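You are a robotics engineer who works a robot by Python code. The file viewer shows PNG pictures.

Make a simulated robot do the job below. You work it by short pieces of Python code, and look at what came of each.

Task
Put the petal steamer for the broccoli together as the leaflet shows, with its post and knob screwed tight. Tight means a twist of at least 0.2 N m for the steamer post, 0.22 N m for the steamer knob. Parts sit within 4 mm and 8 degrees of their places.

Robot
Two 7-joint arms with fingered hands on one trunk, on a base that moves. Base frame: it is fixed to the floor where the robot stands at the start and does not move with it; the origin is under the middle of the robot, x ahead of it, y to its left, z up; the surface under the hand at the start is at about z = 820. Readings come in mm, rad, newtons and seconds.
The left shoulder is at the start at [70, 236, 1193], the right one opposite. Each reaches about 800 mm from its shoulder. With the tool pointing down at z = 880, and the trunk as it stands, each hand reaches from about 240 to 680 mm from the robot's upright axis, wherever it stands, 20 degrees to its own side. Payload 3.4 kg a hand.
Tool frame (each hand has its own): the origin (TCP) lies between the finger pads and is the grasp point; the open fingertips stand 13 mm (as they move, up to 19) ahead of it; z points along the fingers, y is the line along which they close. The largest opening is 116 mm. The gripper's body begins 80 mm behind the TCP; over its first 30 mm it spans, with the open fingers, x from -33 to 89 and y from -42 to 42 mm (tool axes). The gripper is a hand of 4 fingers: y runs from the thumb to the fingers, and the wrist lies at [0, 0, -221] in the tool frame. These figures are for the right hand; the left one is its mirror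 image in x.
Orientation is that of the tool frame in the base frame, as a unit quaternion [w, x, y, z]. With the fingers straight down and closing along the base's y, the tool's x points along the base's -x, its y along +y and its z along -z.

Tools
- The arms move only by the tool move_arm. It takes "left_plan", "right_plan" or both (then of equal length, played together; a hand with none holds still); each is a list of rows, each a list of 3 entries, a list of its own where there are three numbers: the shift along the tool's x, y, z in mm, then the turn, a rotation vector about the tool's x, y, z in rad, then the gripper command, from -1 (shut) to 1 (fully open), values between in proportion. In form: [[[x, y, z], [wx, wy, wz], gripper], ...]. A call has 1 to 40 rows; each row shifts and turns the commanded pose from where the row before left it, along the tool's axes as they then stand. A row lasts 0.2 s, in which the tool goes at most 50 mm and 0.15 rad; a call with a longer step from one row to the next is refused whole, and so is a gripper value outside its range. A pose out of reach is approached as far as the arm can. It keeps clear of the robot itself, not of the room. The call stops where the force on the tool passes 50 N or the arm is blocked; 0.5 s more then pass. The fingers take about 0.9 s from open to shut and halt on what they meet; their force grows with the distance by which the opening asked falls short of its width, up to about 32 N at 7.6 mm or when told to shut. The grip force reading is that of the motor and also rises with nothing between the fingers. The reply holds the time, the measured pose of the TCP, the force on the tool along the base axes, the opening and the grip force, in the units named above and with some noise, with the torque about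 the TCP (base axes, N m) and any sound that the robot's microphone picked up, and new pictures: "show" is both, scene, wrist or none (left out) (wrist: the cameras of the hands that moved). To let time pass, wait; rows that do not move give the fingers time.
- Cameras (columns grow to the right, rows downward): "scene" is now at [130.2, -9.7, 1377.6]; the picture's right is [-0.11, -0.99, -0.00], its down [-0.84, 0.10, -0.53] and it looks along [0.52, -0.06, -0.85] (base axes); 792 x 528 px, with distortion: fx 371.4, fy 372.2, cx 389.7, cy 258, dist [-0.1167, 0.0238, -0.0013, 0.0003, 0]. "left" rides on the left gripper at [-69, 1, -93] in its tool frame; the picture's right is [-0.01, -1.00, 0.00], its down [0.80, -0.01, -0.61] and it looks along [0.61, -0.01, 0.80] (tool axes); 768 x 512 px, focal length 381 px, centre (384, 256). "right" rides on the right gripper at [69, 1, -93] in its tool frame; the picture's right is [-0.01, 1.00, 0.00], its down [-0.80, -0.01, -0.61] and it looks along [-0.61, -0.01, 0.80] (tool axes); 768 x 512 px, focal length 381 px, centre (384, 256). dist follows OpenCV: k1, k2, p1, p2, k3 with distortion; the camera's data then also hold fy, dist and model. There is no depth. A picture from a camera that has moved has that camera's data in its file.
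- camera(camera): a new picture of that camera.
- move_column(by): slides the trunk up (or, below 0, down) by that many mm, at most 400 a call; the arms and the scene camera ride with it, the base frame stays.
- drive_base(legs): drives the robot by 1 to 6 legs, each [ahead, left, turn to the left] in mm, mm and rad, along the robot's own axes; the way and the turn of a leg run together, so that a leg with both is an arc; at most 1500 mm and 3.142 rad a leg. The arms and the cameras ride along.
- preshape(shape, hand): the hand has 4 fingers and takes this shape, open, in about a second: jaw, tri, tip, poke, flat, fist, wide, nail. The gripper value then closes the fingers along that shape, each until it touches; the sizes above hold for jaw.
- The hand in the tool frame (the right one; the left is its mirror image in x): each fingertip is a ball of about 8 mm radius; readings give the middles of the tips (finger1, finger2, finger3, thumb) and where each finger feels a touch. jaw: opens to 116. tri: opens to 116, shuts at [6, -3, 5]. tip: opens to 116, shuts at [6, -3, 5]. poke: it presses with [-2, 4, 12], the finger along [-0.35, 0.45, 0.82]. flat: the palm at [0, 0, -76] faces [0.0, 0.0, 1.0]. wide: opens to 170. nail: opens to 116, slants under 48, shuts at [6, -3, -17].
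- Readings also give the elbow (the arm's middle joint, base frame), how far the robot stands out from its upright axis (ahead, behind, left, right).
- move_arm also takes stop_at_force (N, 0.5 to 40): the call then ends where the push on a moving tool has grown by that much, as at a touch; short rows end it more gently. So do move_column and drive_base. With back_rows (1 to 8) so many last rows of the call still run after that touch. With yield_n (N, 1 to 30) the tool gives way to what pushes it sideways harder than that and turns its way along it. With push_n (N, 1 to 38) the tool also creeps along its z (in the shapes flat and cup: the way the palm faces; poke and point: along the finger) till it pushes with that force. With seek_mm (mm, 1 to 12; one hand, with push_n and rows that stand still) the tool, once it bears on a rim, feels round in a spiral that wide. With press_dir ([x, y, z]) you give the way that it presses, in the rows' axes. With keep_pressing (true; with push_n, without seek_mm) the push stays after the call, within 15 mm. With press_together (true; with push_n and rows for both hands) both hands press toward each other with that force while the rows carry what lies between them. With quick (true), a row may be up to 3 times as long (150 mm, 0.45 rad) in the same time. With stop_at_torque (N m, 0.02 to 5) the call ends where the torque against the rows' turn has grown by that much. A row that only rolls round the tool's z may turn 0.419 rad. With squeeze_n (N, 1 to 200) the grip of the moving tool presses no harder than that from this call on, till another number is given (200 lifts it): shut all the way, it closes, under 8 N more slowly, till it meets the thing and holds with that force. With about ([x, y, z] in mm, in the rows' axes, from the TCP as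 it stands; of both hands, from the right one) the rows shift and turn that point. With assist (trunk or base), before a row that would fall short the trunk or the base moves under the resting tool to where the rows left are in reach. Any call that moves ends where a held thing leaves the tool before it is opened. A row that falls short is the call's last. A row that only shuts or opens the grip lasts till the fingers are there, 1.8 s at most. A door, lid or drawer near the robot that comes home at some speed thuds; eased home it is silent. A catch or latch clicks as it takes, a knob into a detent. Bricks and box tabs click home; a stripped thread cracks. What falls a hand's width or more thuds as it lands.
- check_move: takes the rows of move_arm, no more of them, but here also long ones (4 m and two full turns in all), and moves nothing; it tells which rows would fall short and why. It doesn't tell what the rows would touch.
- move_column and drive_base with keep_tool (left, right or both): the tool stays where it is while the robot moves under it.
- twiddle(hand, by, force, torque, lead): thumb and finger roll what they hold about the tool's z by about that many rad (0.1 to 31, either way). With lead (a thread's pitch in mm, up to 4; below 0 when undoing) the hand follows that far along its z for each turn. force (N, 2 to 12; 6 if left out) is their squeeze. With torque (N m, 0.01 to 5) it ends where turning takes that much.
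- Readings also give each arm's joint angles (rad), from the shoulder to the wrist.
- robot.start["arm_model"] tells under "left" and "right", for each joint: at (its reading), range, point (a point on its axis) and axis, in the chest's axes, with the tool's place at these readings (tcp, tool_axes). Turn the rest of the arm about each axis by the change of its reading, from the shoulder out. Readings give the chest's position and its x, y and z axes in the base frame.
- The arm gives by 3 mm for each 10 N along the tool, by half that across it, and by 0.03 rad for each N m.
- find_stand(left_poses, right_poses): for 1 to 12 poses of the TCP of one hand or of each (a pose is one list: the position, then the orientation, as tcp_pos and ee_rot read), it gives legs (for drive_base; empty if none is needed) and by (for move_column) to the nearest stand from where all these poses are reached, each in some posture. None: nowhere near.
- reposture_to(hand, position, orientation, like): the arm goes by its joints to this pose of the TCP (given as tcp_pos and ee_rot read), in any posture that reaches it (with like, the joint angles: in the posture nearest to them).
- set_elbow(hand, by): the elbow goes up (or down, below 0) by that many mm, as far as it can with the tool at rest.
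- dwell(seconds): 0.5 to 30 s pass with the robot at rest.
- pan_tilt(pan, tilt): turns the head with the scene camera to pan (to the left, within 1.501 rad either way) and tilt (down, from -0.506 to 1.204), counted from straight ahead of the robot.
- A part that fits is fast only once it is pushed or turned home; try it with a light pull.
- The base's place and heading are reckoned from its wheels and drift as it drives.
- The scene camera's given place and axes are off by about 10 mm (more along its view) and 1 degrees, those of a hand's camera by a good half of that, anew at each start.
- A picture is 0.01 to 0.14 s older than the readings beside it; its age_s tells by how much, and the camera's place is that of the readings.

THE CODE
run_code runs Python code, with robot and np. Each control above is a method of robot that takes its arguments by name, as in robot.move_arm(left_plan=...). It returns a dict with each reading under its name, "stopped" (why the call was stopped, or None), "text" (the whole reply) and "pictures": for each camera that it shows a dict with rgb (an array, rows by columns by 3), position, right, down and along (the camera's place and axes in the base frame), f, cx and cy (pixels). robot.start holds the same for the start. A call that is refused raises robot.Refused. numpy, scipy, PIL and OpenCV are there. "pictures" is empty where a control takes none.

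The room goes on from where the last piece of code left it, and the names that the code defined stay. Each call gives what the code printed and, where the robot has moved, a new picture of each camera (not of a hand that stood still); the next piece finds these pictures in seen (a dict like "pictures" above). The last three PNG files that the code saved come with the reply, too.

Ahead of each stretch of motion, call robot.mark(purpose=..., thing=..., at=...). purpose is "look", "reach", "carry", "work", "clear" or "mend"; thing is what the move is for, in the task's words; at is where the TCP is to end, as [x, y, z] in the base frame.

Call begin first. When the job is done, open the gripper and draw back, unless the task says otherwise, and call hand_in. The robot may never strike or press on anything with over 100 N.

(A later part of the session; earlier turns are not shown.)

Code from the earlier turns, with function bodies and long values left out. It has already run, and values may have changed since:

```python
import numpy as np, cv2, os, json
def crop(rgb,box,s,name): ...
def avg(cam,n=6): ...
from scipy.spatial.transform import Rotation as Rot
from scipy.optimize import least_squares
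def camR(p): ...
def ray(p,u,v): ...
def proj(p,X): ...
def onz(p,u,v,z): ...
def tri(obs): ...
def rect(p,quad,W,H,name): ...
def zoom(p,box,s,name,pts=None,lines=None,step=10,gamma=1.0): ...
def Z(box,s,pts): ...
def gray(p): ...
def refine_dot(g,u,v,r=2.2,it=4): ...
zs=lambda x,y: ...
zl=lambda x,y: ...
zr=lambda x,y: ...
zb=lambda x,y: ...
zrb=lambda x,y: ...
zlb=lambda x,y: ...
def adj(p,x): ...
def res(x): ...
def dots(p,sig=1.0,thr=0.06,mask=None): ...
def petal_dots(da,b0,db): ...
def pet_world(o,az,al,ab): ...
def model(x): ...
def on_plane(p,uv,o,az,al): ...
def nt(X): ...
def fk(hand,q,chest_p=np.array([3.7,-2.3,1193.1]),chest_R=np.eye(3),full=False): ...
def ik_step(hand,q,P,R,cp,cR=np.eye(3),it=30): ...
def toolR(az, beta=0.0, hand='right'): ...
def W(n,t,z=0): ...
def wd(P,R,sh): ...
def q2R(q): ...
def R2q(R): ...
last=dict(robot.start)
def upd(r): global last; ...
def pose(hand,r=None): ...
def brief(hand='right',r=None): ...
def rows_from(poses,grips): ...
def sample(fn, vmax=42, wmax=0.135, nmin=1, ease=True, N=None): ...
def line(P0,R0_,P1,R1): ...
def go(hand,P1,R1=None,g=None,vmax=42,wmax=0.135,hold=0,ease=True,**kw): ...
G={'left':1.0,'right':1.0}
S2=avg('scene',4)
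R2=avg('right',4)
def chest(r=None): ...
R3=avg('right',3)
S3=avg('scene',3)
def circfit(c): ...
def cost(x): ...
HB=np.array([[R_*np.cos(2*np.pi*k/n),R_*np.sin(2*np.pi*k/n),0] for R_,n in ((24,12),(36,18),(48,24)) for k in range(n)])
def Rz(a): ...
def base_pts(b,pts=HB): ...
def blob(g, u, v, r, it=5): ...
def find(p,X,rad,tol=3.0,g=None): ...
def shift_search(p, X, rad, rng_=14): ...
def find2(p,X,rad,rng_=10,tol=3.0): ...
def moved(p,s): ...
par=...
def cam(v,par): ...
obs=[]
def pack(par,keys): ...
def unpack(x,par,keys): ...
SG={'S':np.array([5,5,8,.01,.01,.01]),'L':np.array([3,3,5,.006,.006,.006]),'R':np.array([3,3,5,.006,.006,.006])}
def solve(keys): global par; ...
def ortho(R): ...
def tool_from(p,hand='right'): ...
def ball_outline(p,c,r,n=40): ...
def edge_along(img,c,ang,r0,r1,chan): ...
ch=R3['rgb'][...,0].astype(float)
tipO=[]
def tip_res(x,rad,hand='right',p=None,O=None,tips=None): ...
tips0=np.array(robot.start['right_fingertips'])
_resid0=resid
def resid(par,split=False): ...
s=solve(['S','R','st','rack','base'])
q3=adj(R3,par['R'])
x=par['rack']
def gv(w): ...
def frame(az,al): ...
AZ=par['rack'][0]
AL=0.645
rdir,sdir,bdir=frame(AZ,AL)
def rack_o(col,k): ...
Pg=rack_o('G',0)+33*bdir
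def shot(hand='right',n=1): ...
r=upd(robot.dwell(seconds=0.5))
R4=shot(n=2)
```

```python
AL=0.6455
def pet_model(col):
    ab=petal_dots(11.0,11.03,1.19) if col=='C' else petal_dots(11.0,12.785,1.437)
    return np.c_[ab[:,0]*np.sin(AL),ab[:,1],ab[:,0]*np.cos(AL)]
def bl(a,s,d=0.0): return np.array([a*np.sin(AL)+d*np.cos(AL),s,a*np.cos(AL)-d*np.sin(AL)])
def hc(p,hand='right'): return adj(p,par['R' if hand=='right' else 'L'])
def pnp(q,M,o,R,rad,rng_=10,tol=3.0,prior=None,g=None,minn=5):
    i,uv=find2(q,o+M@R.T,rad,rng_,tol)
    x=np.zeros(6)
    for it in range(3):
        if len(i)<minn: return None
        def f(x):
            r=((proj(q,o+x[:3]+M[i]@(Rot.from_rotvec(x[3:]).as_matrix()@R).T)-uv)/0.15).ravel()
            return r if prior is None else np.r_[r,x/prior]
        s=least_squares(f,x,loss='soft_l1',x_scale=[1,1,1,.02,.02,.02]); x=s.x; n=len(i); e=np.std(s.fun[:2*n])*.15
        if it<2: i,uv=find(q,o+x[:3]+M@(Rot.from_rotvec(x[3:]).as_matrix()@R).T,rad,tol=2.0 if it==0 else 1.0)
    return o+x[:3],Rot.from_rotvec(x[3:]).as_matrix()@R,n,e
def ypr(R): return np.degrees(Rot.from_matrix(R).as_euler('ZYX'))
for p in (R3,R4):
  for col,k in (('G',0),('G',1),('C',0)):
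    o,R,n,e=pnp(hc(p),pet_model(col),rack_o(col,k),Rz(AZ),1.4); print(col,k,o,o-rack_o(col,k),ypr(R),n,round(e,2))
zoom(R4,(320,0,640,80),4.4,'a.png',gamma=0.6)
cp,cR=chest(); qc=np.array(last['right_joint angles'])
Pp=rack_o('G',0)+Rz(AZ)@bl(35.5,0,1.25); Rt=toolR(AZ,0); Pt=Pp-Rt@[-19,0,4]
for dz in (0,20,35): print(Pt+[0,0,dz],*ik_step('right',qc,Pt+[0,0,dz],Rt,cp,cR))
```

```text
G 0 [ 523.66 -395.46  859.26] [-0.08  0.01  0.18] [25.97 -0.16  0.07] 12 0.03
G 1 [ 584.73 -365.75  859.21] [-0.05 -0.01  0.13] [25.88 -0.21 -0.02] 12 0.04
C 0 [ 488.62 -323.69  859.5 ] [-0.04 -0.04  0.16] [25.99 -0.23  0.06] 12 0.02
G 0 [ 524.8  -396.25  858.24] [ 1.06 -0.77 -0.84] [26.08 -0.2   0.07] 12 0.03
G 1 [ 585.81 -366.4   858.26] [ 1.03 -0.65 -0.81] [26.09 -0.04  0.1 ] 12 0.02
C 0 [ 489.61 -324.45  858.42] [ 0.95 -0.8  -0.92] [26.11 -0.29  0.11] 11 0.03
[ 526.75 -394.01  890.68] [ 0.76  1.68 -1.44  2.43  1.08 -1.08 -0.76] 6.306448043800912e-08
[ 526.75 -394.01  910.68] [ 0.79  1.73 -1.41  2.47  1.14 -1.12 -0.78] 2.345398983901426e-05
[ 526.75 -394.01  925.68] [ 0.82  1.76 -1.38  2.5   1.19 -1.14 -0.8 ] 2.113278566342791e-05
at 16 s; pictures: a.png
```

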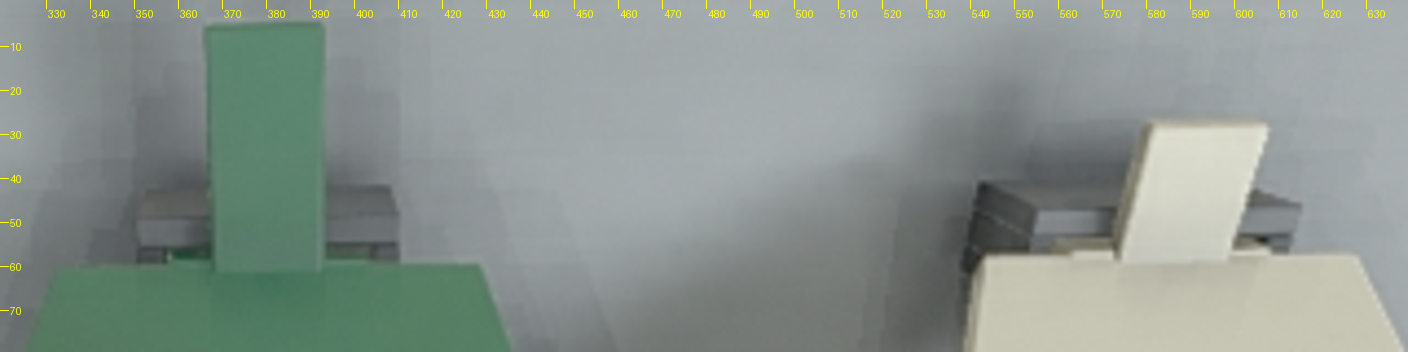

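```python
def rel(q,o,R):
    p=dict(q); p['position']=R.T@(np.array(q['position'])-o)
    for k in ('right','down','along'): p[k]=R.T@np.array(q[k])
    return p
q4=hc(R4)
oG,RG,_,_=pnp(q4,pet_model('G'),rack_o('G',0),Rz(AZ),1.4); oC,RC,_,_=pnp(q4,pet_model('C'),rack_o('C',0),Rz(AZ),1.4)
qG=rel(q4,oG,Rz(AZ)); qC=rel(q4,oC,Rz(AZ))
z4=lambda x,y:Z((320,0),4.4,[(x,y)])[0]
for nm,a,b in (('sock top L',(136,218),(1037,210)),('sock top R',(398,214),(1301,205)),('sock bot L',(157,186),(980,182)),('tab L',(172,251),(1071,250)),('tab R',(372,259),(1271,248)),('toe root L',(215,271),(1121,261)),('toe root R',(323,271),(1228,261))):
    print(nm,*tri([(qG,*z4(*a)),(qC,*z4(*b))]))
for z in (-14,-13,-12): print(z,onz(qG,*z4(208,28),z),onz(qG,*z4(324,27),z),onz(qC,*z4(1153,127),z),onz(qC,*z4(1268,127),z))
print(bl(-17.4,0))
zoom(S2,(495,325,605,400),12,'a.png',gamma=0.6)
```

```text
sock top L [-13.72 -11.72 -16.97] [0.05, 0.05]
sock top R [-13.9   11.58 -17.01] [0.01, 0.01]
sock bot L [-13.61 -10.9  -34.58] [0.2, 0.2]
tab L [-11.07  -8.55 -15.29] [0.32, 0.32]
tab R [-10.68   9.28 -15.42] [0.07, 0.07]
toe root L [-10.15  -4.69 -13.34] [0.03, 0.03]
toe root R [-10.03   4.88 -13.59] [0.03, 0.03]
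-14 [-28.11  -4.72 -14.  ] [-28.11   4.84 -14.  ] [-20.32  -4.71 -14.  ] [-20.25   5.05 -14.  ]
-13 [-28.18  -4.68 -13.  ] [-28.18   4.82 -13.  ] [-20.44  -5.16 -13.  ] [-20.37   4.55 -13.  ]
-12 [-28.25  -4.64 -12.  ] [-28.25   4.8  -12.  ] [-20.55  -5.61 -12.  ] [-20.48   4.04 -12.  ]
[-10.47   0.   -13.9 ]
at 16 s; pictures: a.png
```

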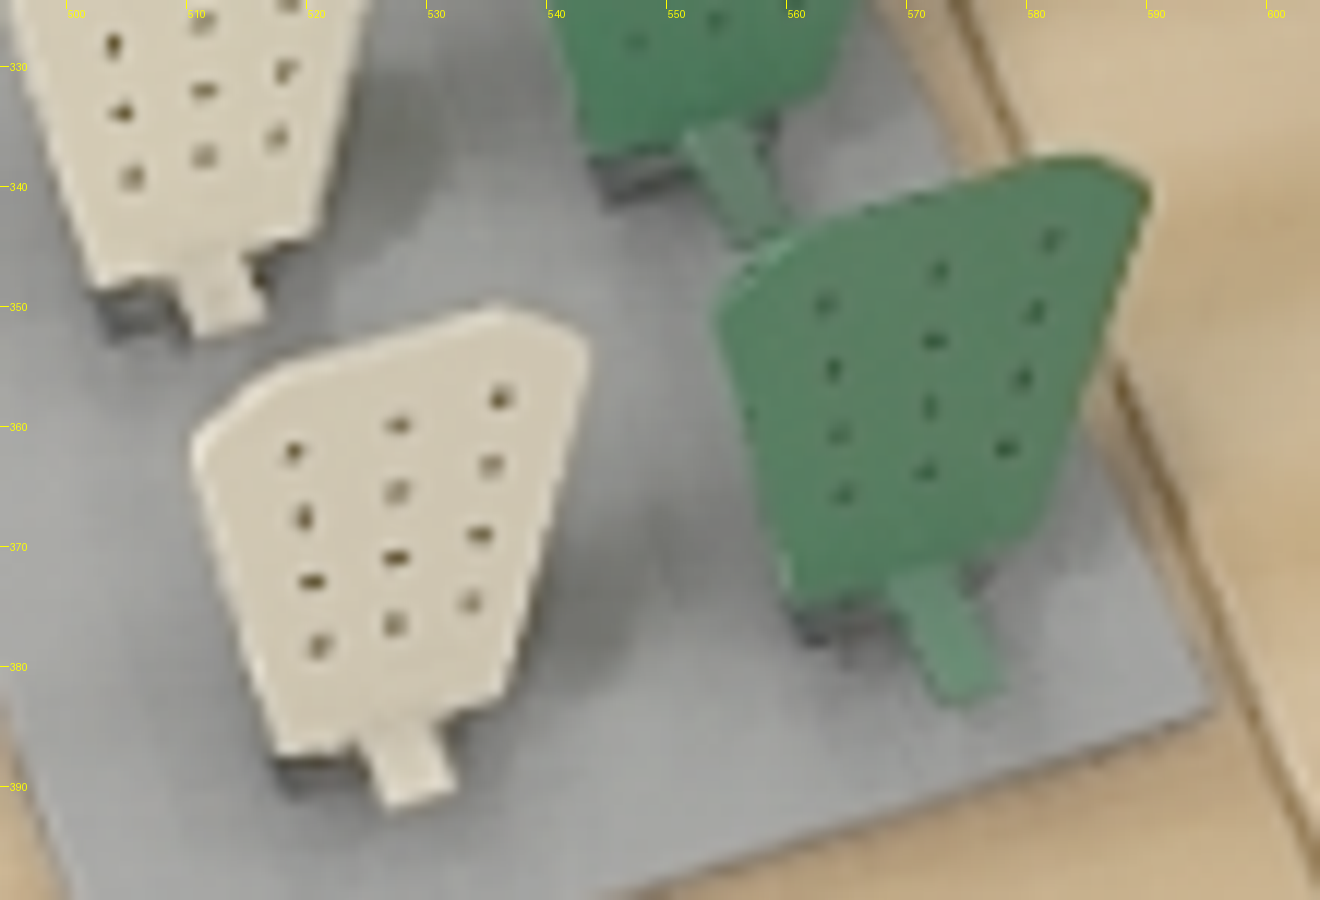

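```python
def go_rel(hand,P0,R0_,P1,R1,g=None,vmax=42,wmax=0.135,hold=0,nmin=1,**kw):
    ps=sample(line(P0,R0_,np.array(P1,float),R1),vmax,wmax,nmin=nmin)
    if g is not None: G[hand]=g
    rows=rows_from(ps,[G[hand]]*len(ps))+[[[0,0,0],[0,0,0],G[hand]]]*hold
    return upd(robot.move_arm(**{hand+'_plan':rows},**kw))
PINCH=np.array([-19,-0.3,4.0])
P,R=tool_from(R4); Rt=toolR(AZ,0); Pt=oG+Rz(AZ)@bl(35.5,0,1.25)-Rt@PINCH
robot.mark(purpose="reach",thing="green petal",at=Pt.round(1).tolist())
r=go_rel('right',P,R,Pt,Rt,vmax=15,stop_at_force=4); brief(); print(r['right_fingertips'])
R5=shot(n=2)
def in_tool(p,o,R,hand='right'):
    P,Rt=tool_from(p,hand); return Rt.T@(o-P),Rt.T@R
res_=pnp(hc(R5),pet_model('G'),oG,Rz(AZ),1.4,rng_=12); print(res_)
o,R=in_tool(R5,*res_[:2]); print('pinch point in tool',o+R@bl(35.5,0,1.25))
```

```text
t 18.0 stop None P [525.8, -391.2, 890.3] F [0.5, -0.3, 0.3] T [0.02, -0.01, -0.02] open 71.7 gf 0.1
   q [0.754, 1.684, -1.433, 2.44, 1.075, -1.084, -0.742] chest [167.4, -190.6, 1261.1] []
[[19.3, 43.5, 4.8], [-19.0, 42.5, 4.6], [-18.8, -43.1, 5.4], [18.6, -44.2, 4.8]]
(array([ 523.55, -394.79,  859.04]), array([[ 0.9 , -0.44, -0.01],
       [ 0.44,  0.9 , -0.  ],
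       [ 0.01,  0.  ,  1.  ]]), 12, np.float64(0.032528533444564654))
pinch point in tool [-18.57  -1.24   3.5 ]
at 18 s; pictures: scene, right
```

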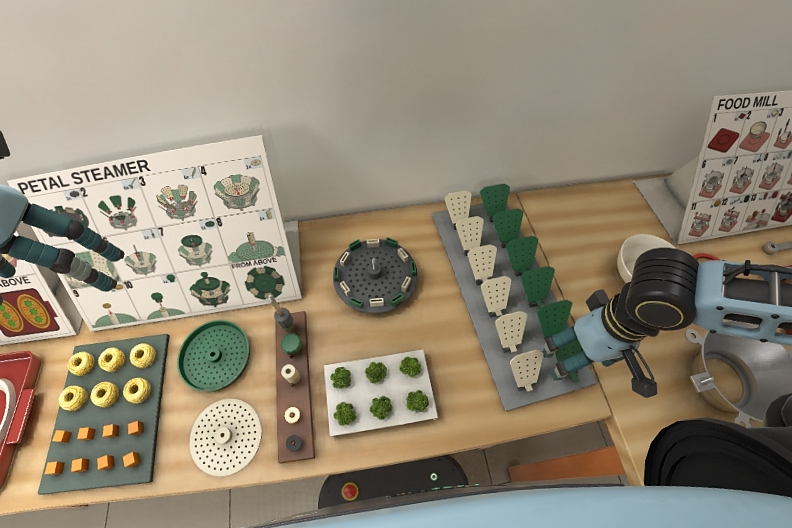

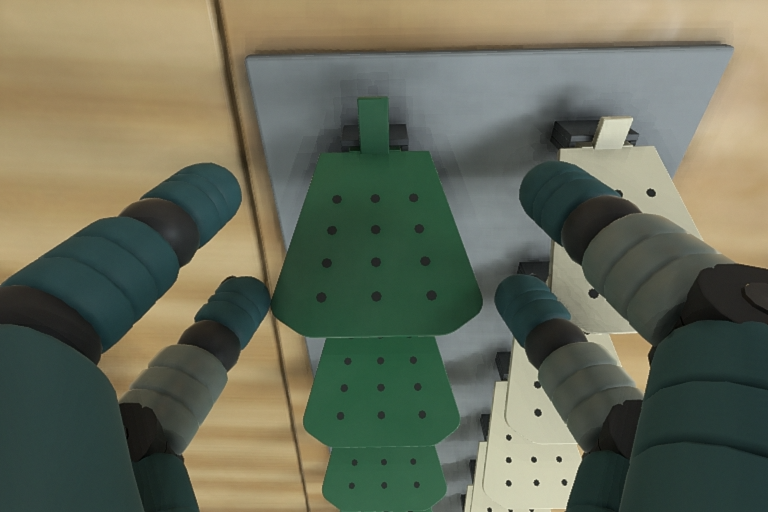

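```python
S5=avg('scene',3)
for S_ in (S3,S5):
    i,uv=find2(adj(S_,par['S']),rack_o('C',0)+pet_model('C')@Rz(AZ).T,1.4,4,2.5); print(i,uv.mean(0),uv[[0,-1]])
G['right']=gv(59.5)
r=upd(robot.move_arm(right_plan=[[[0.3,-1.0,-0.3],[0,0,0],gv(71)],[[0,0,0],[0,0,0],G['right']]]+[[[0,0,0],[0,0,0],G['right']]]*2)); brief(); print(r['right_fingertips']); print([l for l in r['text'].split('\n') if 'right' in l and 'touch' in l])
R6=shot(n=2)
res_=pnp(hc(R6),pet_model('G'),oG,Rz(AZ),1.4,rng_=12); print(res_[0],ypr(res_[1]),res_[2:])
o,R=in_tool(R6,*res_[:2]); print('pinch point in tool',o+R@bl(35.5,0,1.25))
print(list(r.keys()))
```

```text
[ 0  1  2  3  4  5  6  7  8  9 10 11] [527.73 367.45] [[533.94 374.07]
 [519.18 361.43]]
[ 0  1  2  3  4  5  6  7  8  9 10 11] [527.05 367.6 ] [[533.53 374.03]
 [518.17 361.72]]
t 19.8 stop None P [525.2, -393.1, 890.5] F [-0.2, -0.4, 0.1] T [-0.01, 0.0, 0.02] open 60.4 gf 0.1
   q [0.752, 1.691, -1.435, 2.44, 1.077, -1.079, -0.747] chest [167.4, -190.6, 1261.1] ['right_touch: [-, [-18.8, 33.2, 3.2], [-20.2, -32.9, 3.3], -]']
[[19.1, 38.6, 5.1], [-19.0, 38.6, 3.6], [-19.0, -39.4, 3.9], [19.4, -38.1, 5.0]]
['right_touch: [-, [-18.8, 33.2, 3.2], [-20.2, -32.9, 3.3], -]']
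[ 523.93 -395.73  860.95] [26.14  0.07 -0.65] (12, np.float64(0.03814820157693241))
pinch point in tool [-19.94   0.47   0.74]
['stopped', 'text', 't', 'left_tcp_pos', 'left_ee_rot', 'left_contact_force', 'left_mean force', 'left_ft_torque', 'left_opening', 'left_grasp_force', 'left_shape', 'left_fingertips', 'left_joint angles', 'left_elbow', 'right_tcp_pos', 'right_ee_rot', 'right_contact_force', 'right_mean force', 'right_ft_torque', 'right_opening', 'right_grasp_force', 'right_shape', 'right_fingertips', 'right_touch', 'right_joint angles', 'right_elbow', "right joints allow a turn about the tool's z of", 'trunk travel left (down, up)', 'robot x, y, heading', 'stands out', 'chest position', 'chest axes', 'head pan, tilt', 'pictures']
at 20 s; pictures: scene, right
```

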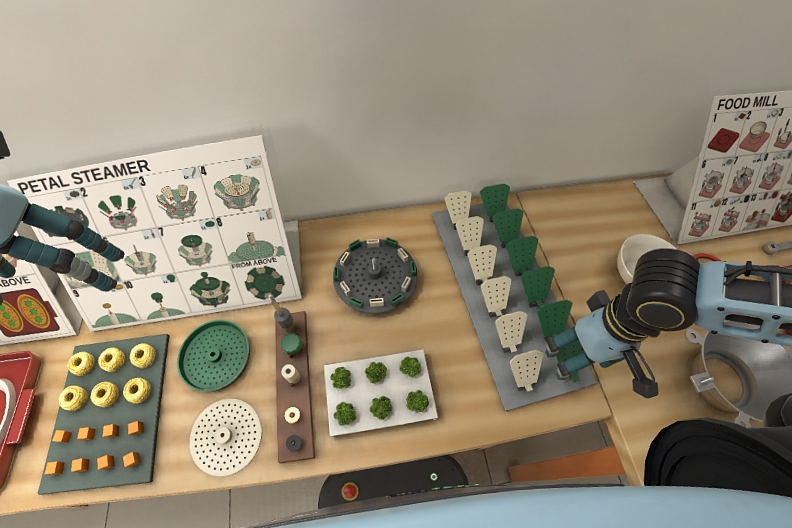

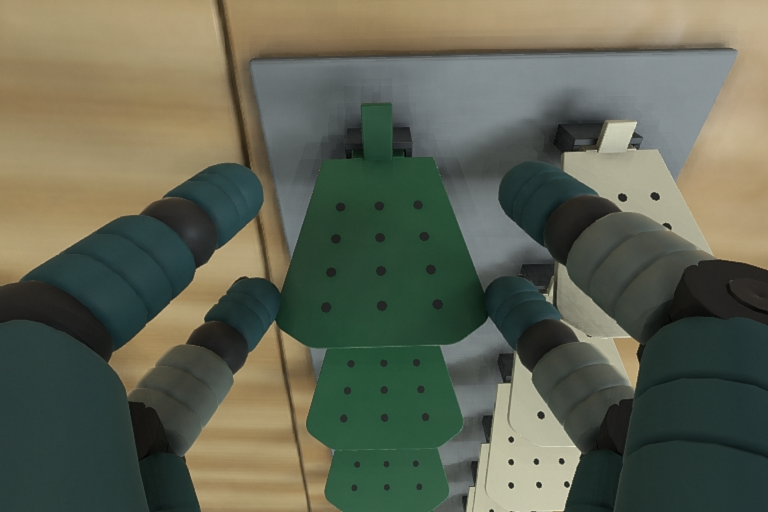

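```python
P,R=tool_from(R6)
robot.mark(purpose="carry",thing="green petal",at=(P+[0,0,32]).round(1).tolist())
r=go_rel('right',P,R,P+[0,0,32]+2*rdir*0,R,vmax=9); brief(); print(r['right_fingertips'],r.get('right_touch'))
R7=shot(n=2); S7=avg('scene',3)
P7,Rt7=tool_from(R7)
res_=pnp(hc(R7),pet_model('G'),P7+Rt7@o,Rt7@in_tool(R6,*res_[:2])[1],1.4,rng_=12); print(res_[0],ypr(res_[1]),res_[2:])
o,R=in_tool(R7,*res_[:2]); print('pinch point in tool',o+R@bl(35.5,0,1.25))
zoom(R7,(300,70,460,200),8,'a.png',gamma=0.6)
zoom(S7,(520,300,620,400),10,'b.png',gamma=0.6)
```

```text
t 21.4 stop None P [527.3, -394.3, 920.5] F [-0.6, 0.6, 0.0] T [0.0, 0.0, -0.01] open 60.1 gf 0.0
   q [0.794, 1.763, -1.37, 2.505, 1.18, -1.133, -0.784] chest [167.4, -190.6, 1261.1] ['right_touch: [-, [-19.9, 32.9, 4.4], [-19.2, -33.2, 4.2], -]']
[[19.1, 38.6, 5.1], [-19.4, 38.6, 4.5], [-18.5, -38.4, 5.7], [19.4, -38.1, 5.0]] [None, [-19.9, 32.9, 4.4], [-19.2, -33.2, 4.2], None]
[ 526.85 -394.4   891.45] [26.25 -4.12 -0.75] (12, np.float64(0.03761881357817385))
pinch point in tool [-20.     0.71   0.84]
at 21 s; pictures: scene, right, a.png, b.png
```

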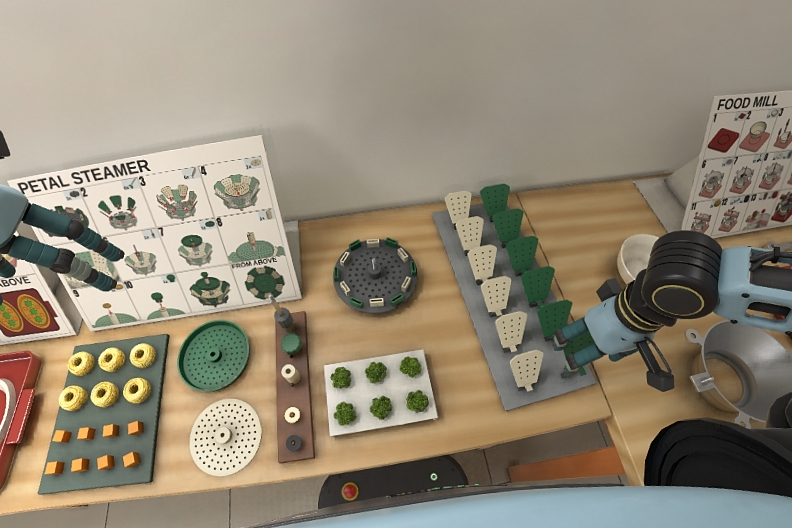

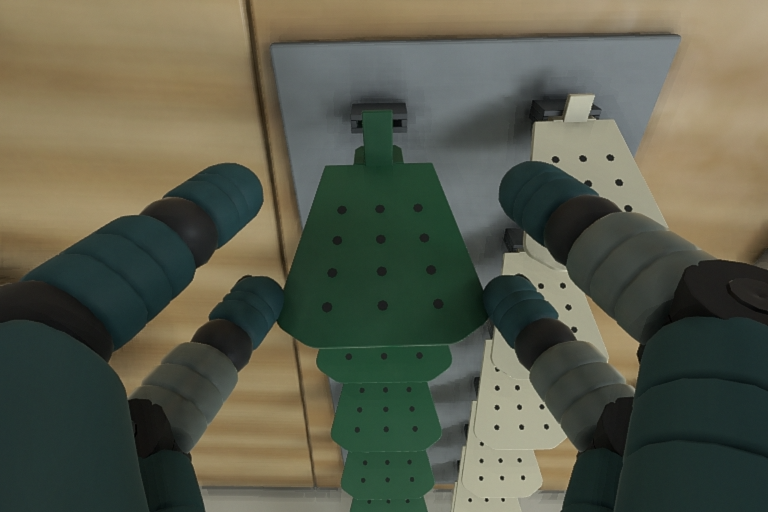

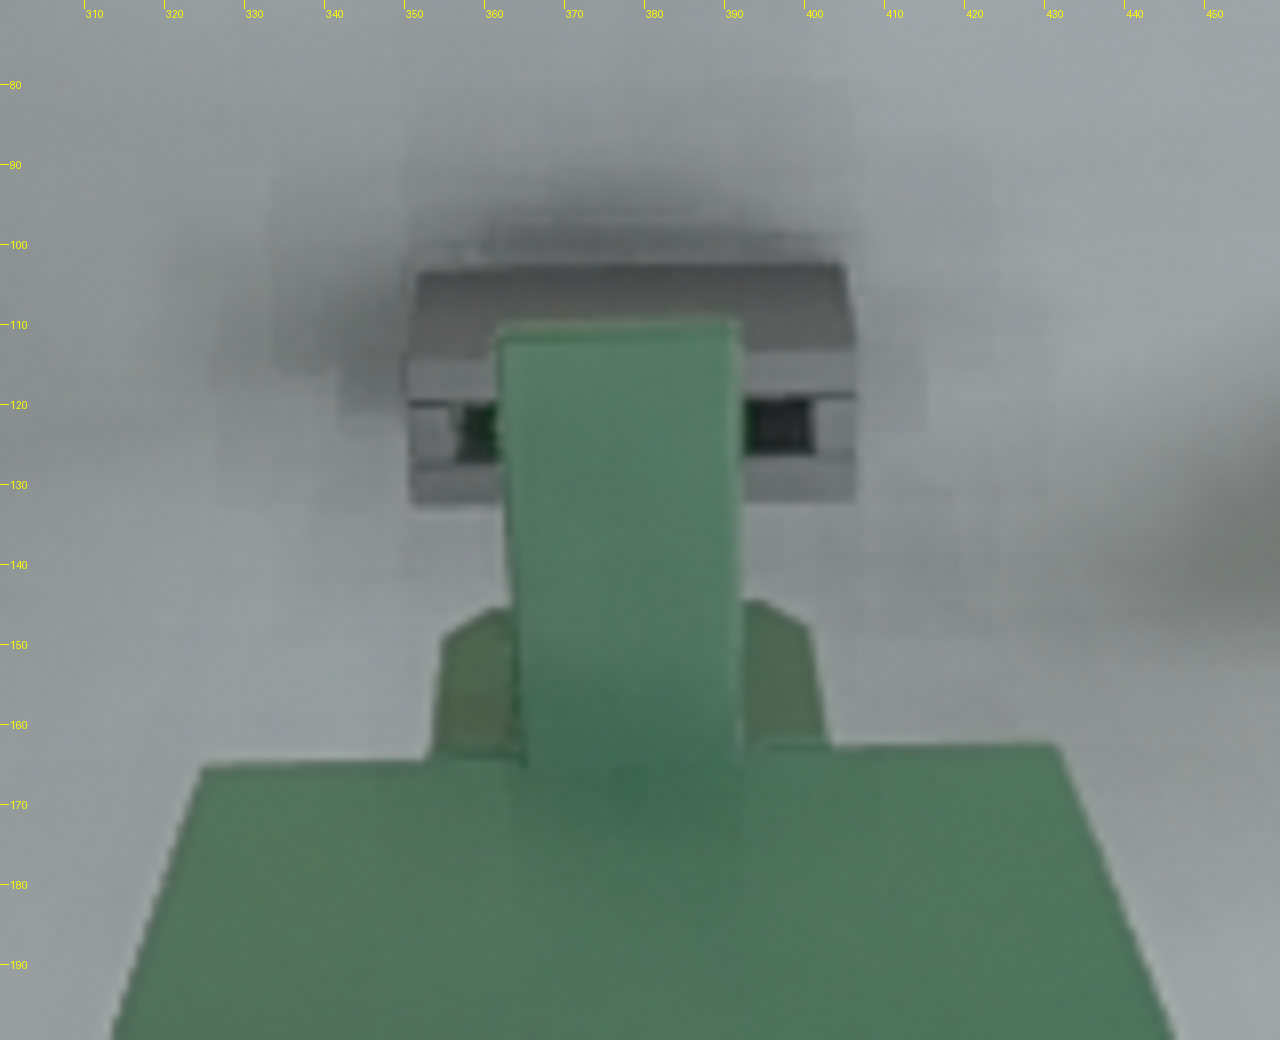

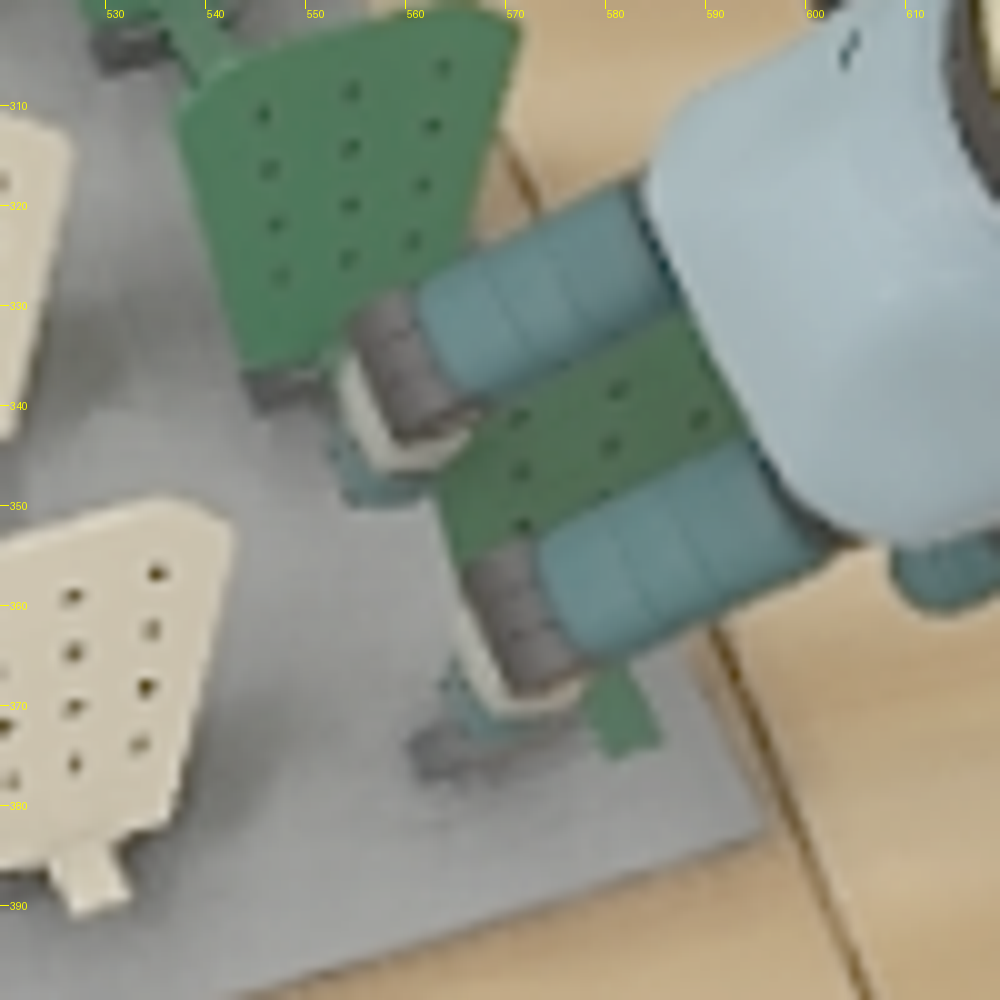

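```python
def held(p,col,hand='right',rng_=14):
    global HELD
    P,Rt=tool_from(p,hand); res_=pnp(hc(p,hand),pet_model(col),P+Rt@HELD[0],Rt@HELD[1],1.4,rng_=rng_)
    HELD=in_tool(p,*res_[:2],hand); return res_
HELD=(o,R)
for p in (seen['right'],shot()):
    res_=held(p,'G'); print(ypr(res_[1]),HELD[0]+HELD[1]@bl(35.5,0,1.25),res_[2:])
r=upd(robot.dwell(seconds=1.0)); brief(); print(r['right_fingertips'],r.get('right_touch'))
p=shot(); res_=held(p,'G'); print(ypr(res_[1]),HELD[0]+HELD[1]@bl(35.5,0,1.25),res_[2:])
q7=hc(R7); o7,Rp7,_,_=pnp(q7,pet_model('G'),res_[0],res_[1],1.4); qP=rel(q7,o7,Rp7)
def onx(p,u,v,x):
    o,d=ray(p,u,v); return o+d*(x-o[0])/d[0]
z7=lambda x,y:Z((300,70),8,[(x,y)])[0]
for xx in (-10.6,-11): print([onx(qP,*z7(*a),xx) for a in ((432,757),(443,638),(485,609),(765,601),(808,626),(830,744))])
o1,R1,_,_=pnp(q7,pet_model('G')[:3].repeat(1,0) if False else pet_model('C'),rack_o('C',0),Rz(AZ),1.4,minn=3) or (None,)*4
qS=rel(q7,rack_o('G',0),Rz(AZ))
print([onz(qS,*z7(*a),-17) for a in ((408,358),(855,350),(411,505),(857,500),(456,404),(815,398),(458,462),(815,455))])
```

```text
[26.24 -4.15 -0.77] [-20.     0.72   0.84] (12, np.float64(0.03616303922199944))
[26.24 -4.14 -0.77] [-20.     0.72   0.84] (12, np.float64(0.03544414629792598))
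t 22.4 stop None P [527.3, -394.3, 920.4] F [0.0, -1.1, -0.2] T [-0.02, 0.01, 0.03] open 60.0 gf 0.0
   q [0.794, 1.763, -1.37, 2.505, 1.18, -1.131, -0.784] chest [167.4, -190.6, 1261.1] ['right_touch: [-, [-19.4, 32.1, 4.0], [-18.4, -33.5, 2.8], -]']
[[19.1, 38.6, 5.1], [-18.6, 38.4, 4.6], [-19.0, -39.1, 4.1], [19.4, -38.1, 5.0]] [None, [-19.4, 32.1, 4.0], [-18.4, -33.5, 2.8], None]
[26.27 -4.26 -1.29] [-20.08   0.18   0.55] (12, np.float64(0.043093251308239815))
[array([-10.6 ,  -8.72, -14.18]), array([-10.6 ,  -8.97, -30.88]), array([-10.6 ,  -7.07, -35.31]), array([-10.6 ,   6.89, -35.37]), array([-10.6 ,   8.79, -31.19]), array([-10.6 ,   8.82, -14.43])]
[array([-11.  ,  -8.65, -13.06]), array([-11.  ,  -8.89, -29.61]), array([-11.  ,  -7.  , -34.01]), array([-11.  ,   6.83, -34.06]), array([-11.  ,   8.72, -29.92]), array([-11.  ,   8.74, -13.31])]
[array([-12.94, -12.05, -17.  ]), array([-12.92,  11.05, -17.  ]), array([ -5.28, -12.42, -17.  ]), array([ -5.1 ,  11.31, -17.  ]), array([-10.55,  -9.71, -17.  ]), array([-10.51,   9.01, -17.  ]), array([ -7.52,  -9.79, -17.  ]), array([ -7.54,   9.05, -17.  ])]
at 22 s; pictures: scene
```

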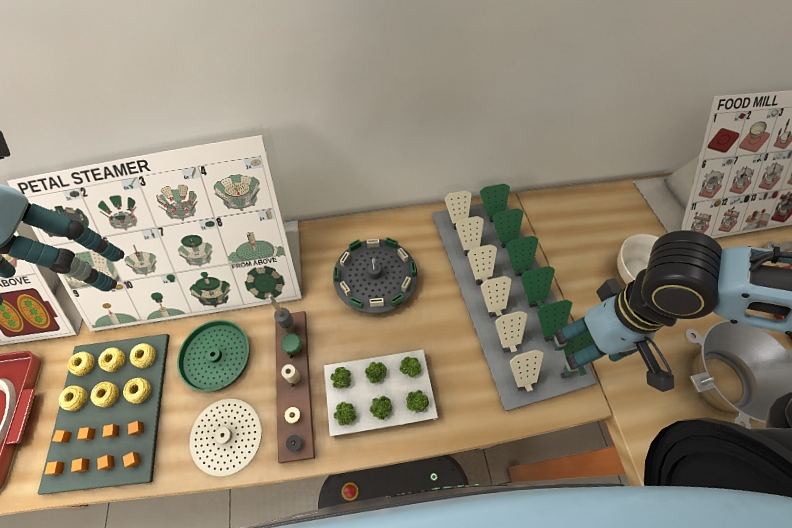

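```python
q2=hc(R2); ob,Rb,n,e=pnp(q2,HB,par['base'][:3],Rz(par['base'][3]),2.0,rng_=3,prior=np.array([5,5,5,.002,.002,.05])); print(ob,ypr(Rb),n,e)
qb=rel(q2,ob,Rb); z2=lambda x,y:Z((510,55),7,[(x,y)])[0]
cr=[z2(*a) for a in ((779,197),(947,207),(920,273),(752,258),(1078,432),(1141,411),(1143,563),(1087,582),(421,348),(458,382),(322,521),(291,487),(421,1019),(568,1027),(546,1076),(408,1066))]
gr=[z2(*a) for a in ((499,247),(678,157),(684,212),(505,291),(1020,240),(1068,192),(1167,292),(1118,341),(180,567),(234,565),(186,721),(139,720))]
def sock_corners(k,rad,hw,ht,h):
    return np.array([[rad+a*ht,b*hw,h] for a,b in ((-1,-1),(-1,1),(1,1),(1,-1))])@Rz(k*np.pi/6).T
def f(x):
    Mc=proj(qb,np.concatenate([sock_corners(k,x[0],x[2],x[3],x[4]) for k in range(1,12,2)])); Mg=proj(qb,np.concatenate([sock_corners(k,x[1],x[2],x[3],x[5]) for k in range(0,12,2)])); r=[]
    for U,M in ((cr,Mc),(gr,Mg)):
        for u in U: d=M-u; r+=list(d[np.argmin(np.linalg.norm(d,axis=1))])
    return np.array(r)
s=least_squares(f,[66,74,11.7,3.9,15,15]); print(s.x,np.std(s.fun))
print('stud top',[onz(qb,*z2(762,776),h) for h in (45,50,55)],'hub top',[onz(qb,*z2(668,690),h) for h in (15,18,21)])
```

```text
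[629.56 -36.85 842.74] [-12.89   0.05   0.01] 43 0.05595825829725214
[63.96 71.97 11.94  3.88 15.55 15.59] 0.4000756496519205
stud top [array([ 0.01,  4.16, 45.  ]), array([ 0.04,  0.18, 50.  ]), array([ 0.08, -3.81, 55.  ])] hub top [array([-0.61,  4.03, 15.  ]), array([-0.58,  1.82, 18.  ]), array([-0.56, -0.38, 21.  ])]
at 22 s; pictures: none, as the robot has not moved
```

```python
TIP=np.array([-9.9,0,-35.0]); SOCK_H=15.6
BASE=[par['base'][:3].copy(),float(par['base'][3])]
def ss_(x,a,b):
    x=np.clip((x-a)/(b-a),0,1); return x*x*(3-2*x)
def pet_target(k,h,base=None):
    bo,by=base or BASE; az=by+k*np.pi/6; R=Rz(az); rad=72.0 if k%2==0 else 64.0
    return bo+R@np.array([rad,0,SOCK_H+h])-R@TIP,R
def tool_for(o,R,H=None):
    H=H or HELD; Rt=R@H[1].T; return o-Rt@H[0],Rt
def yaw_of(R): return np.arctan2(R[1,1],R[0,1])-np.pi/2
def wrap(a): return (a+np.pi)%(2*np.pi)-np.pi
def transfer(P0,R0_,P1,R1,dyaw,ztop,ref=np.zeros(3),up=(0,0.3),dn=(0.7,1),hz=(0.12,0.88),rot=(0.15,0.85),bulge=np.zeros(3)):
    A=P0+R0_@ref; B=P1+R1@ref; rv=Rot.from_matrix((Rz(-dyaw)@R1)@R0_.T).as_rotvec()
    def fn(s):
        w=ss_(s,*rot); R=Rz(dyaw*w)@Rot.from_rotvec(rv*w).as_matrix()@R0_
        h=ss_(s,*hz); X=A+(B-A)*h+bulge*4*h*(1-h)
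        e=lambda x:np.sin(np.clip(x,0,1)*np.pi/2)
        X[2]=A[2]+(ztop-A[2])*e((s-up[0])/(up[1]-up[0]))+(B[2]-ztop)*(1-e((dn[1]-s)/(dn[1]-dn[0])))
        return X-R@ref,R
    return fn
def dyaw_to(R0_,R1,hint):
    d=yaw_of(R1)-yaw_of(R0_); return hint+wrap(d-hint)
def check(hand,rows):
    c=robot.check_move(**{hand+'_plan':rows}); return c['text']
k=-2
P0,R0_=tool_from(p); P1,R1=tool_for(*pet_target(k,10))
ref=HELD[0]+HELD[1]@TIP
fn=transfer(P0,R0_,P1,R1,dyaw_to(R0_,R1,-1.7),912,ref,bulge=20*rdir)
ps=sample(fn); rows=rows_from(ps,[G['right']]*len(ps))
for P,R in ps: print(P,P+R@ref,round(np.degrees(yaw_of(R))))
print(check('right',rows))
```

```text
[ 527.3  -394.28  921.35] [ 521.26 -398.85  855.98] 26
[ 527.3  -394.28  941.95] [ 521.26 -398.85  876.58] 26
[ 537.48 -378.42  972.8 ] [ 531.06 -382.68  907.44] 23
[ 553.52 -353.44  977.26] [ 546.21 -356.82  911.95] 15
[ 567.48 -330.95  977.27] [ 559.4  -333.27  912.  ] 8
[ 580.14 -309.64  977.22] [ 571.45 -310.77  912.  ] 0
[ 591.7  -289.14  977.17] [ 582.59 -288.95  912.  ] -8
[ 602.26 -269.25  977.12] [ 592.92 -267.67  912.  ] -15
[ 611.84 -249.86  977.07] [ 602.49 -246.81  912.  ] -23
[ 620.47 -230.85  977.01] [ 611.34 -226.32  912.  ] -30
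[ 628.18 -212.12  976.96] [ 619.5  -206.11  912.  ] -38
[ 634.98 -193.57  976.9 ] [ 626.99 -186.12  912.  ] -46
[ 640.91 -175.04  976.83] [ 633.84 -166.25  912.  ] -53
[ 646.01 -156.3   976.77] [ 640.07 -146.28  912.  ] -61
[ 650.4  -136.73  975.09] [ 645.8  -125.63  910.39] -68
[ 654.07 -117.82  954.26] [ 650.51 -106.08  889.61] -74
[ 654.07 -117.82  933.66] [ 650.51 -106.08  869.01] -74
right hand would fall short: row 1 (row 1: joint 4 at its end (1 is at the shoulder); short by 12.0 mm and 0.0 rad; another posture of the arm reaches the last pose; with assist the robot looks for a place from which the rows are in reach)
right fingertips at the last pose, as now bent (base frame): [[684.0, -87.0, 933.0], [695.0, -124.0, 930.0], [621.0, -146.0, 929.0], [611.0, -109.0, 931.0]]
at 22 s; pictures: scene
```

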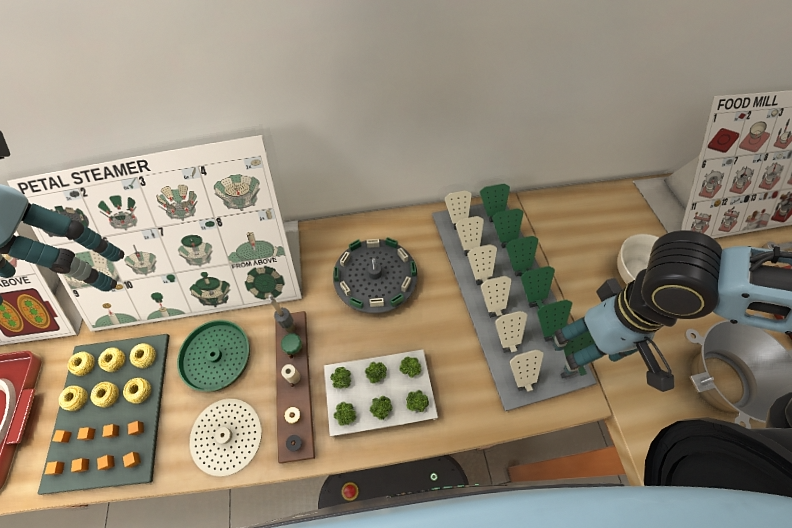

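```python
def transfer(P0,R0_,P1,R1,dyaw,ztop,ref=np.zeros(3),up=(0,0.3),dn=(0.7,1),hz=(0.17,0.88),rot=(0.15,0.85),bulge=np.zeros(3),lead=np.zeros(3)):
    A=P0+R0_@ref; B=P1+R1@ref; rv=Rot.from_matrix((Rz(-dyaw)@R1)@R0_.T).as_rotvec()
    e=lambda x:np.sin(np.clip(x,0,1)*np.pi/2)
    def fn(s):
        w=ss_(s,*rot); R=Rz(dyaw*w)@Rot.from_rotvec(rv*w).as_matrix()@R0_
        h=ss_(s,*hz); u=e((s-up[0])/(up[1]-up[0])); X=A+(B-A)*h+bulge*4*h*(1-h)+lead*u*(1-h)
        X[2]=A[2]+(ztop-A[2])*u+(B[2]-ztop)*(1-e((dn[1]-s)/(dn[1]-dn[0])))
        return X-R@ref,R
    return fn
fn=transfer(P0,R0_,P1,R1,dyaw_to(R0_,R1,-1.7),914,ref,lead=32*rdir)
ps=sample(fn,vmax=34); rows=rows_from(ps,[G['right']]*len(ps))
for P,R in ps[:6]: print(P,P+R@ref,round(np.degrees(yaw_of(R))))
t=check('right',rows); print(t)
if 'fall short' not in t:
    robot.mark(purpose="carry",thing="green petal",at=P1.round(1).tolist())
    r=upd(robot.move_arm(right_plan=rows)); brief()
    R8=shot(n=2); res_=held(R8,'G'); print(res_[0],ypr(res_[1]),HELD[0]+HELD[1]@bl(35.5,0,1.25),res_[2:])
    rb=pnp(hc(R8),HB,BASE[0],Rz(BASE[1]),2.0,rng_=12); print(rb[0],ypr(rb[1]),rb[2:])
```

```text
[ 527.3  -394.28  921.35] [ 521.26 -398.85  855.98] 26
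[ 534.43 -390.81  935.73] [ 528.39 -395.38  870.36] 26
[ 548.7  -383.87  964.48] [ 542.65 -388.44  899.11] 26
[ 561.08 -368.28  978.23] [ 554.19 -372.1   912.89] 19
[ 568.97 -350.83  979.29] [ 561.25 -353.7   914.  ] 11
[ 576.51 -332.9   979.25] [ 568.12 -334.66  914.  ] 4
every row is in reach
right fingertips at the last pose, as now bent (base frame): [[684.0, -88.0, 933.0], [695.0, -124.0, 930.0], [621.0, -146.0, 929.0], [611.0, -109.0, 931.0]]
t 26.4 stop None P [653.3, -117.5, 933.1] F [0.4, -0.2, -0.4] T [0.0, -0.06, 0.0] open 60.0 gf 0.0
   q [1.08, 0.634, -1.288, 1.698, 1.189, -1.515, 1.105] chest [168.7, -189.2, 1262.8] ['right_touch: [-, [-19.1, 33.0, 2.6], [-18.8, -31.2, 3.4], -]']
[ 653.72 -117.8   904.28] [-73.65  -3.93   1.9 ] [-21.08   0.76  -0.93] (12, np.float64(0.044171766939900804))
Traceback (most recent call last):
  File "code32", line 19, in <module>
    rb=pnp(hc(R8),HB,BASE[0],Rz(BASE[1]),2.0,rng_=12); print(rb[0],ypr(rb[1]),rb[2:])
                                                             ~~^^^
TypeError: 'NoneType' object is not subscriptable
at 26 s; pictures: scene, right
```

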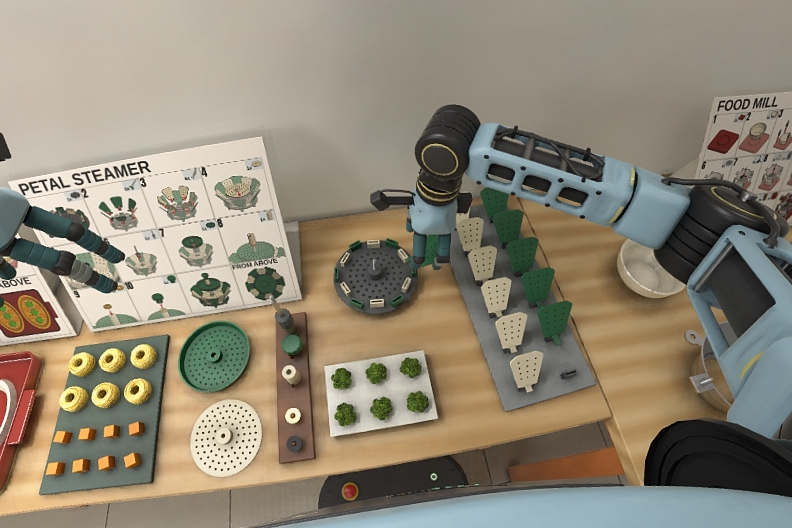

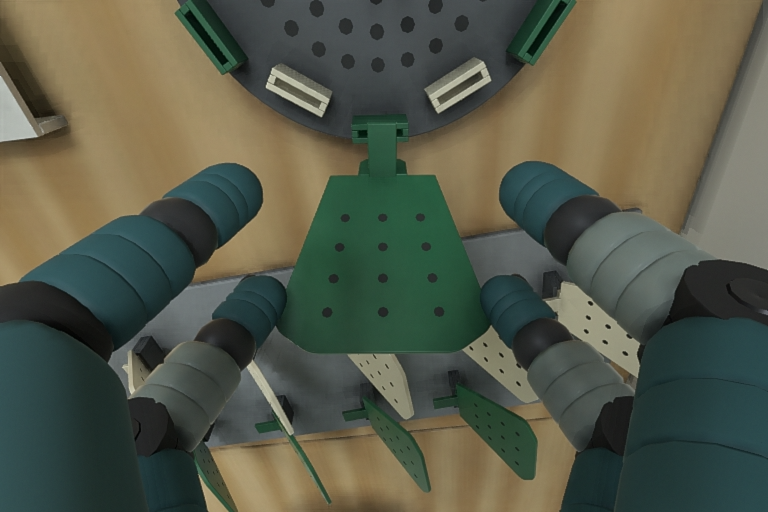

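```python
HR=2.75
def fit_base(p,hand='right',rng_=12,prior=np.array([8,8,8,.003,.003,.1])):
    return pnp(hc(p,hand),HB,BASE[0],Rz(BASE[1]),HR,rng_=rng_,prior=prior)
def slot_frame(rb,k):
    R=rb[1]@Rz(k*np.pi/6); return rb[0]+R@np.array([72.0 if k%2==0 else 64.0,0,SOCK_H]),R
def report(p,col,k):
    res_=held(p,col); rb=fit_base(p); so,sR=slot_frame(rb,k)
    e=sR.T@(res_[0]+res_[1]@TIP-so); a=ypr(sR.T@res_[1])
    print('tip-slot',e,'ypr',a,'pinch',HELD[0]+HELD[1]@bl(35.5,0,1.25),'n',res_[2],rb[2],'rms',round(res_[3],2),round(rb[3],2))
    return res_,rb,e,a
for p in (R8,shot()):
    res_,rb,e,a=report(p,'G',k)
print(rb[0],ypr(rb[1]))
def overlay(p,res_,rb,k,name='a.png',box=(250,30,520,200),s=5):
    q=hc(p); L=[]
    for kk in (k-1,k,k+1):
        for hw,ht in ((11.9,3.9),(9.4,1.5)):
            c=rb[0]+sock_corners(kk,72 if kk%2==0 else 64,hw,ht,SOCK_H)@rb[1].T; L.append(proj(q,np.r_[c,c[:1]]))
    t=np.array([[-11,-8.85,-14],[-11,-8.85,-30],[-11,-7,-34.05],[-11,7,-34.05],[-11,8.85,-30],[-11,8.85,-14]]); L.append(proj(q,res_[0]+t@res_[1].T))
    zoom(p,box,s,name,lines=L,gamma=0.6,step=20)
overlay(p,res_,rb,k)
zoom(p,(335,100,425,190),12,'b.png',gamma=0.55)
S8=avg('scene',3); zoom(S8,(385,225,465,305),12,'c.png',gamma=0.6)
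```

```text
Traceback (most recent call last):
  File "code33", line 13, in <module>
    res_,rb,e,a=report(p,'G',k)
                ~~~~~~^^^^^^^^^
  File "code33", line 8, in report
    res_=held(p,col); rb=fit_base(p); so,sR=slot_frame(rb,k)
                                            ~~~~~~~~~~^^^^^^
  File "code33", line 6, in slot_frame
    R=rb[1]@Rz(k*np.pi/6); return rb[0]+R@np.array([72.0 if k%2==0 else 64.0,0,SOCK_H]),R
      ~~^^^
TypeError: 'NoneType' object is not subscriptable
at 26 s; pictures: none, as the robot has not moved
```

```python
q=hc(R8); X=BASE[0]+HB@Rz(BASE[1]).T
print(shift_search(q,X,HR,20))
zoom(R8,(230,0,540,130),4.4,'a.png',pts=proj(q,X),step=20)
print(find(q,X,HR,tol=10))
```

```text
(np.float64(-1.0), np.float64(-6.0))
(array([49, 50]), array([[347.48,  61.08],
       [377.39,  64.54]]))
at 26 s; pictures: a.png
```

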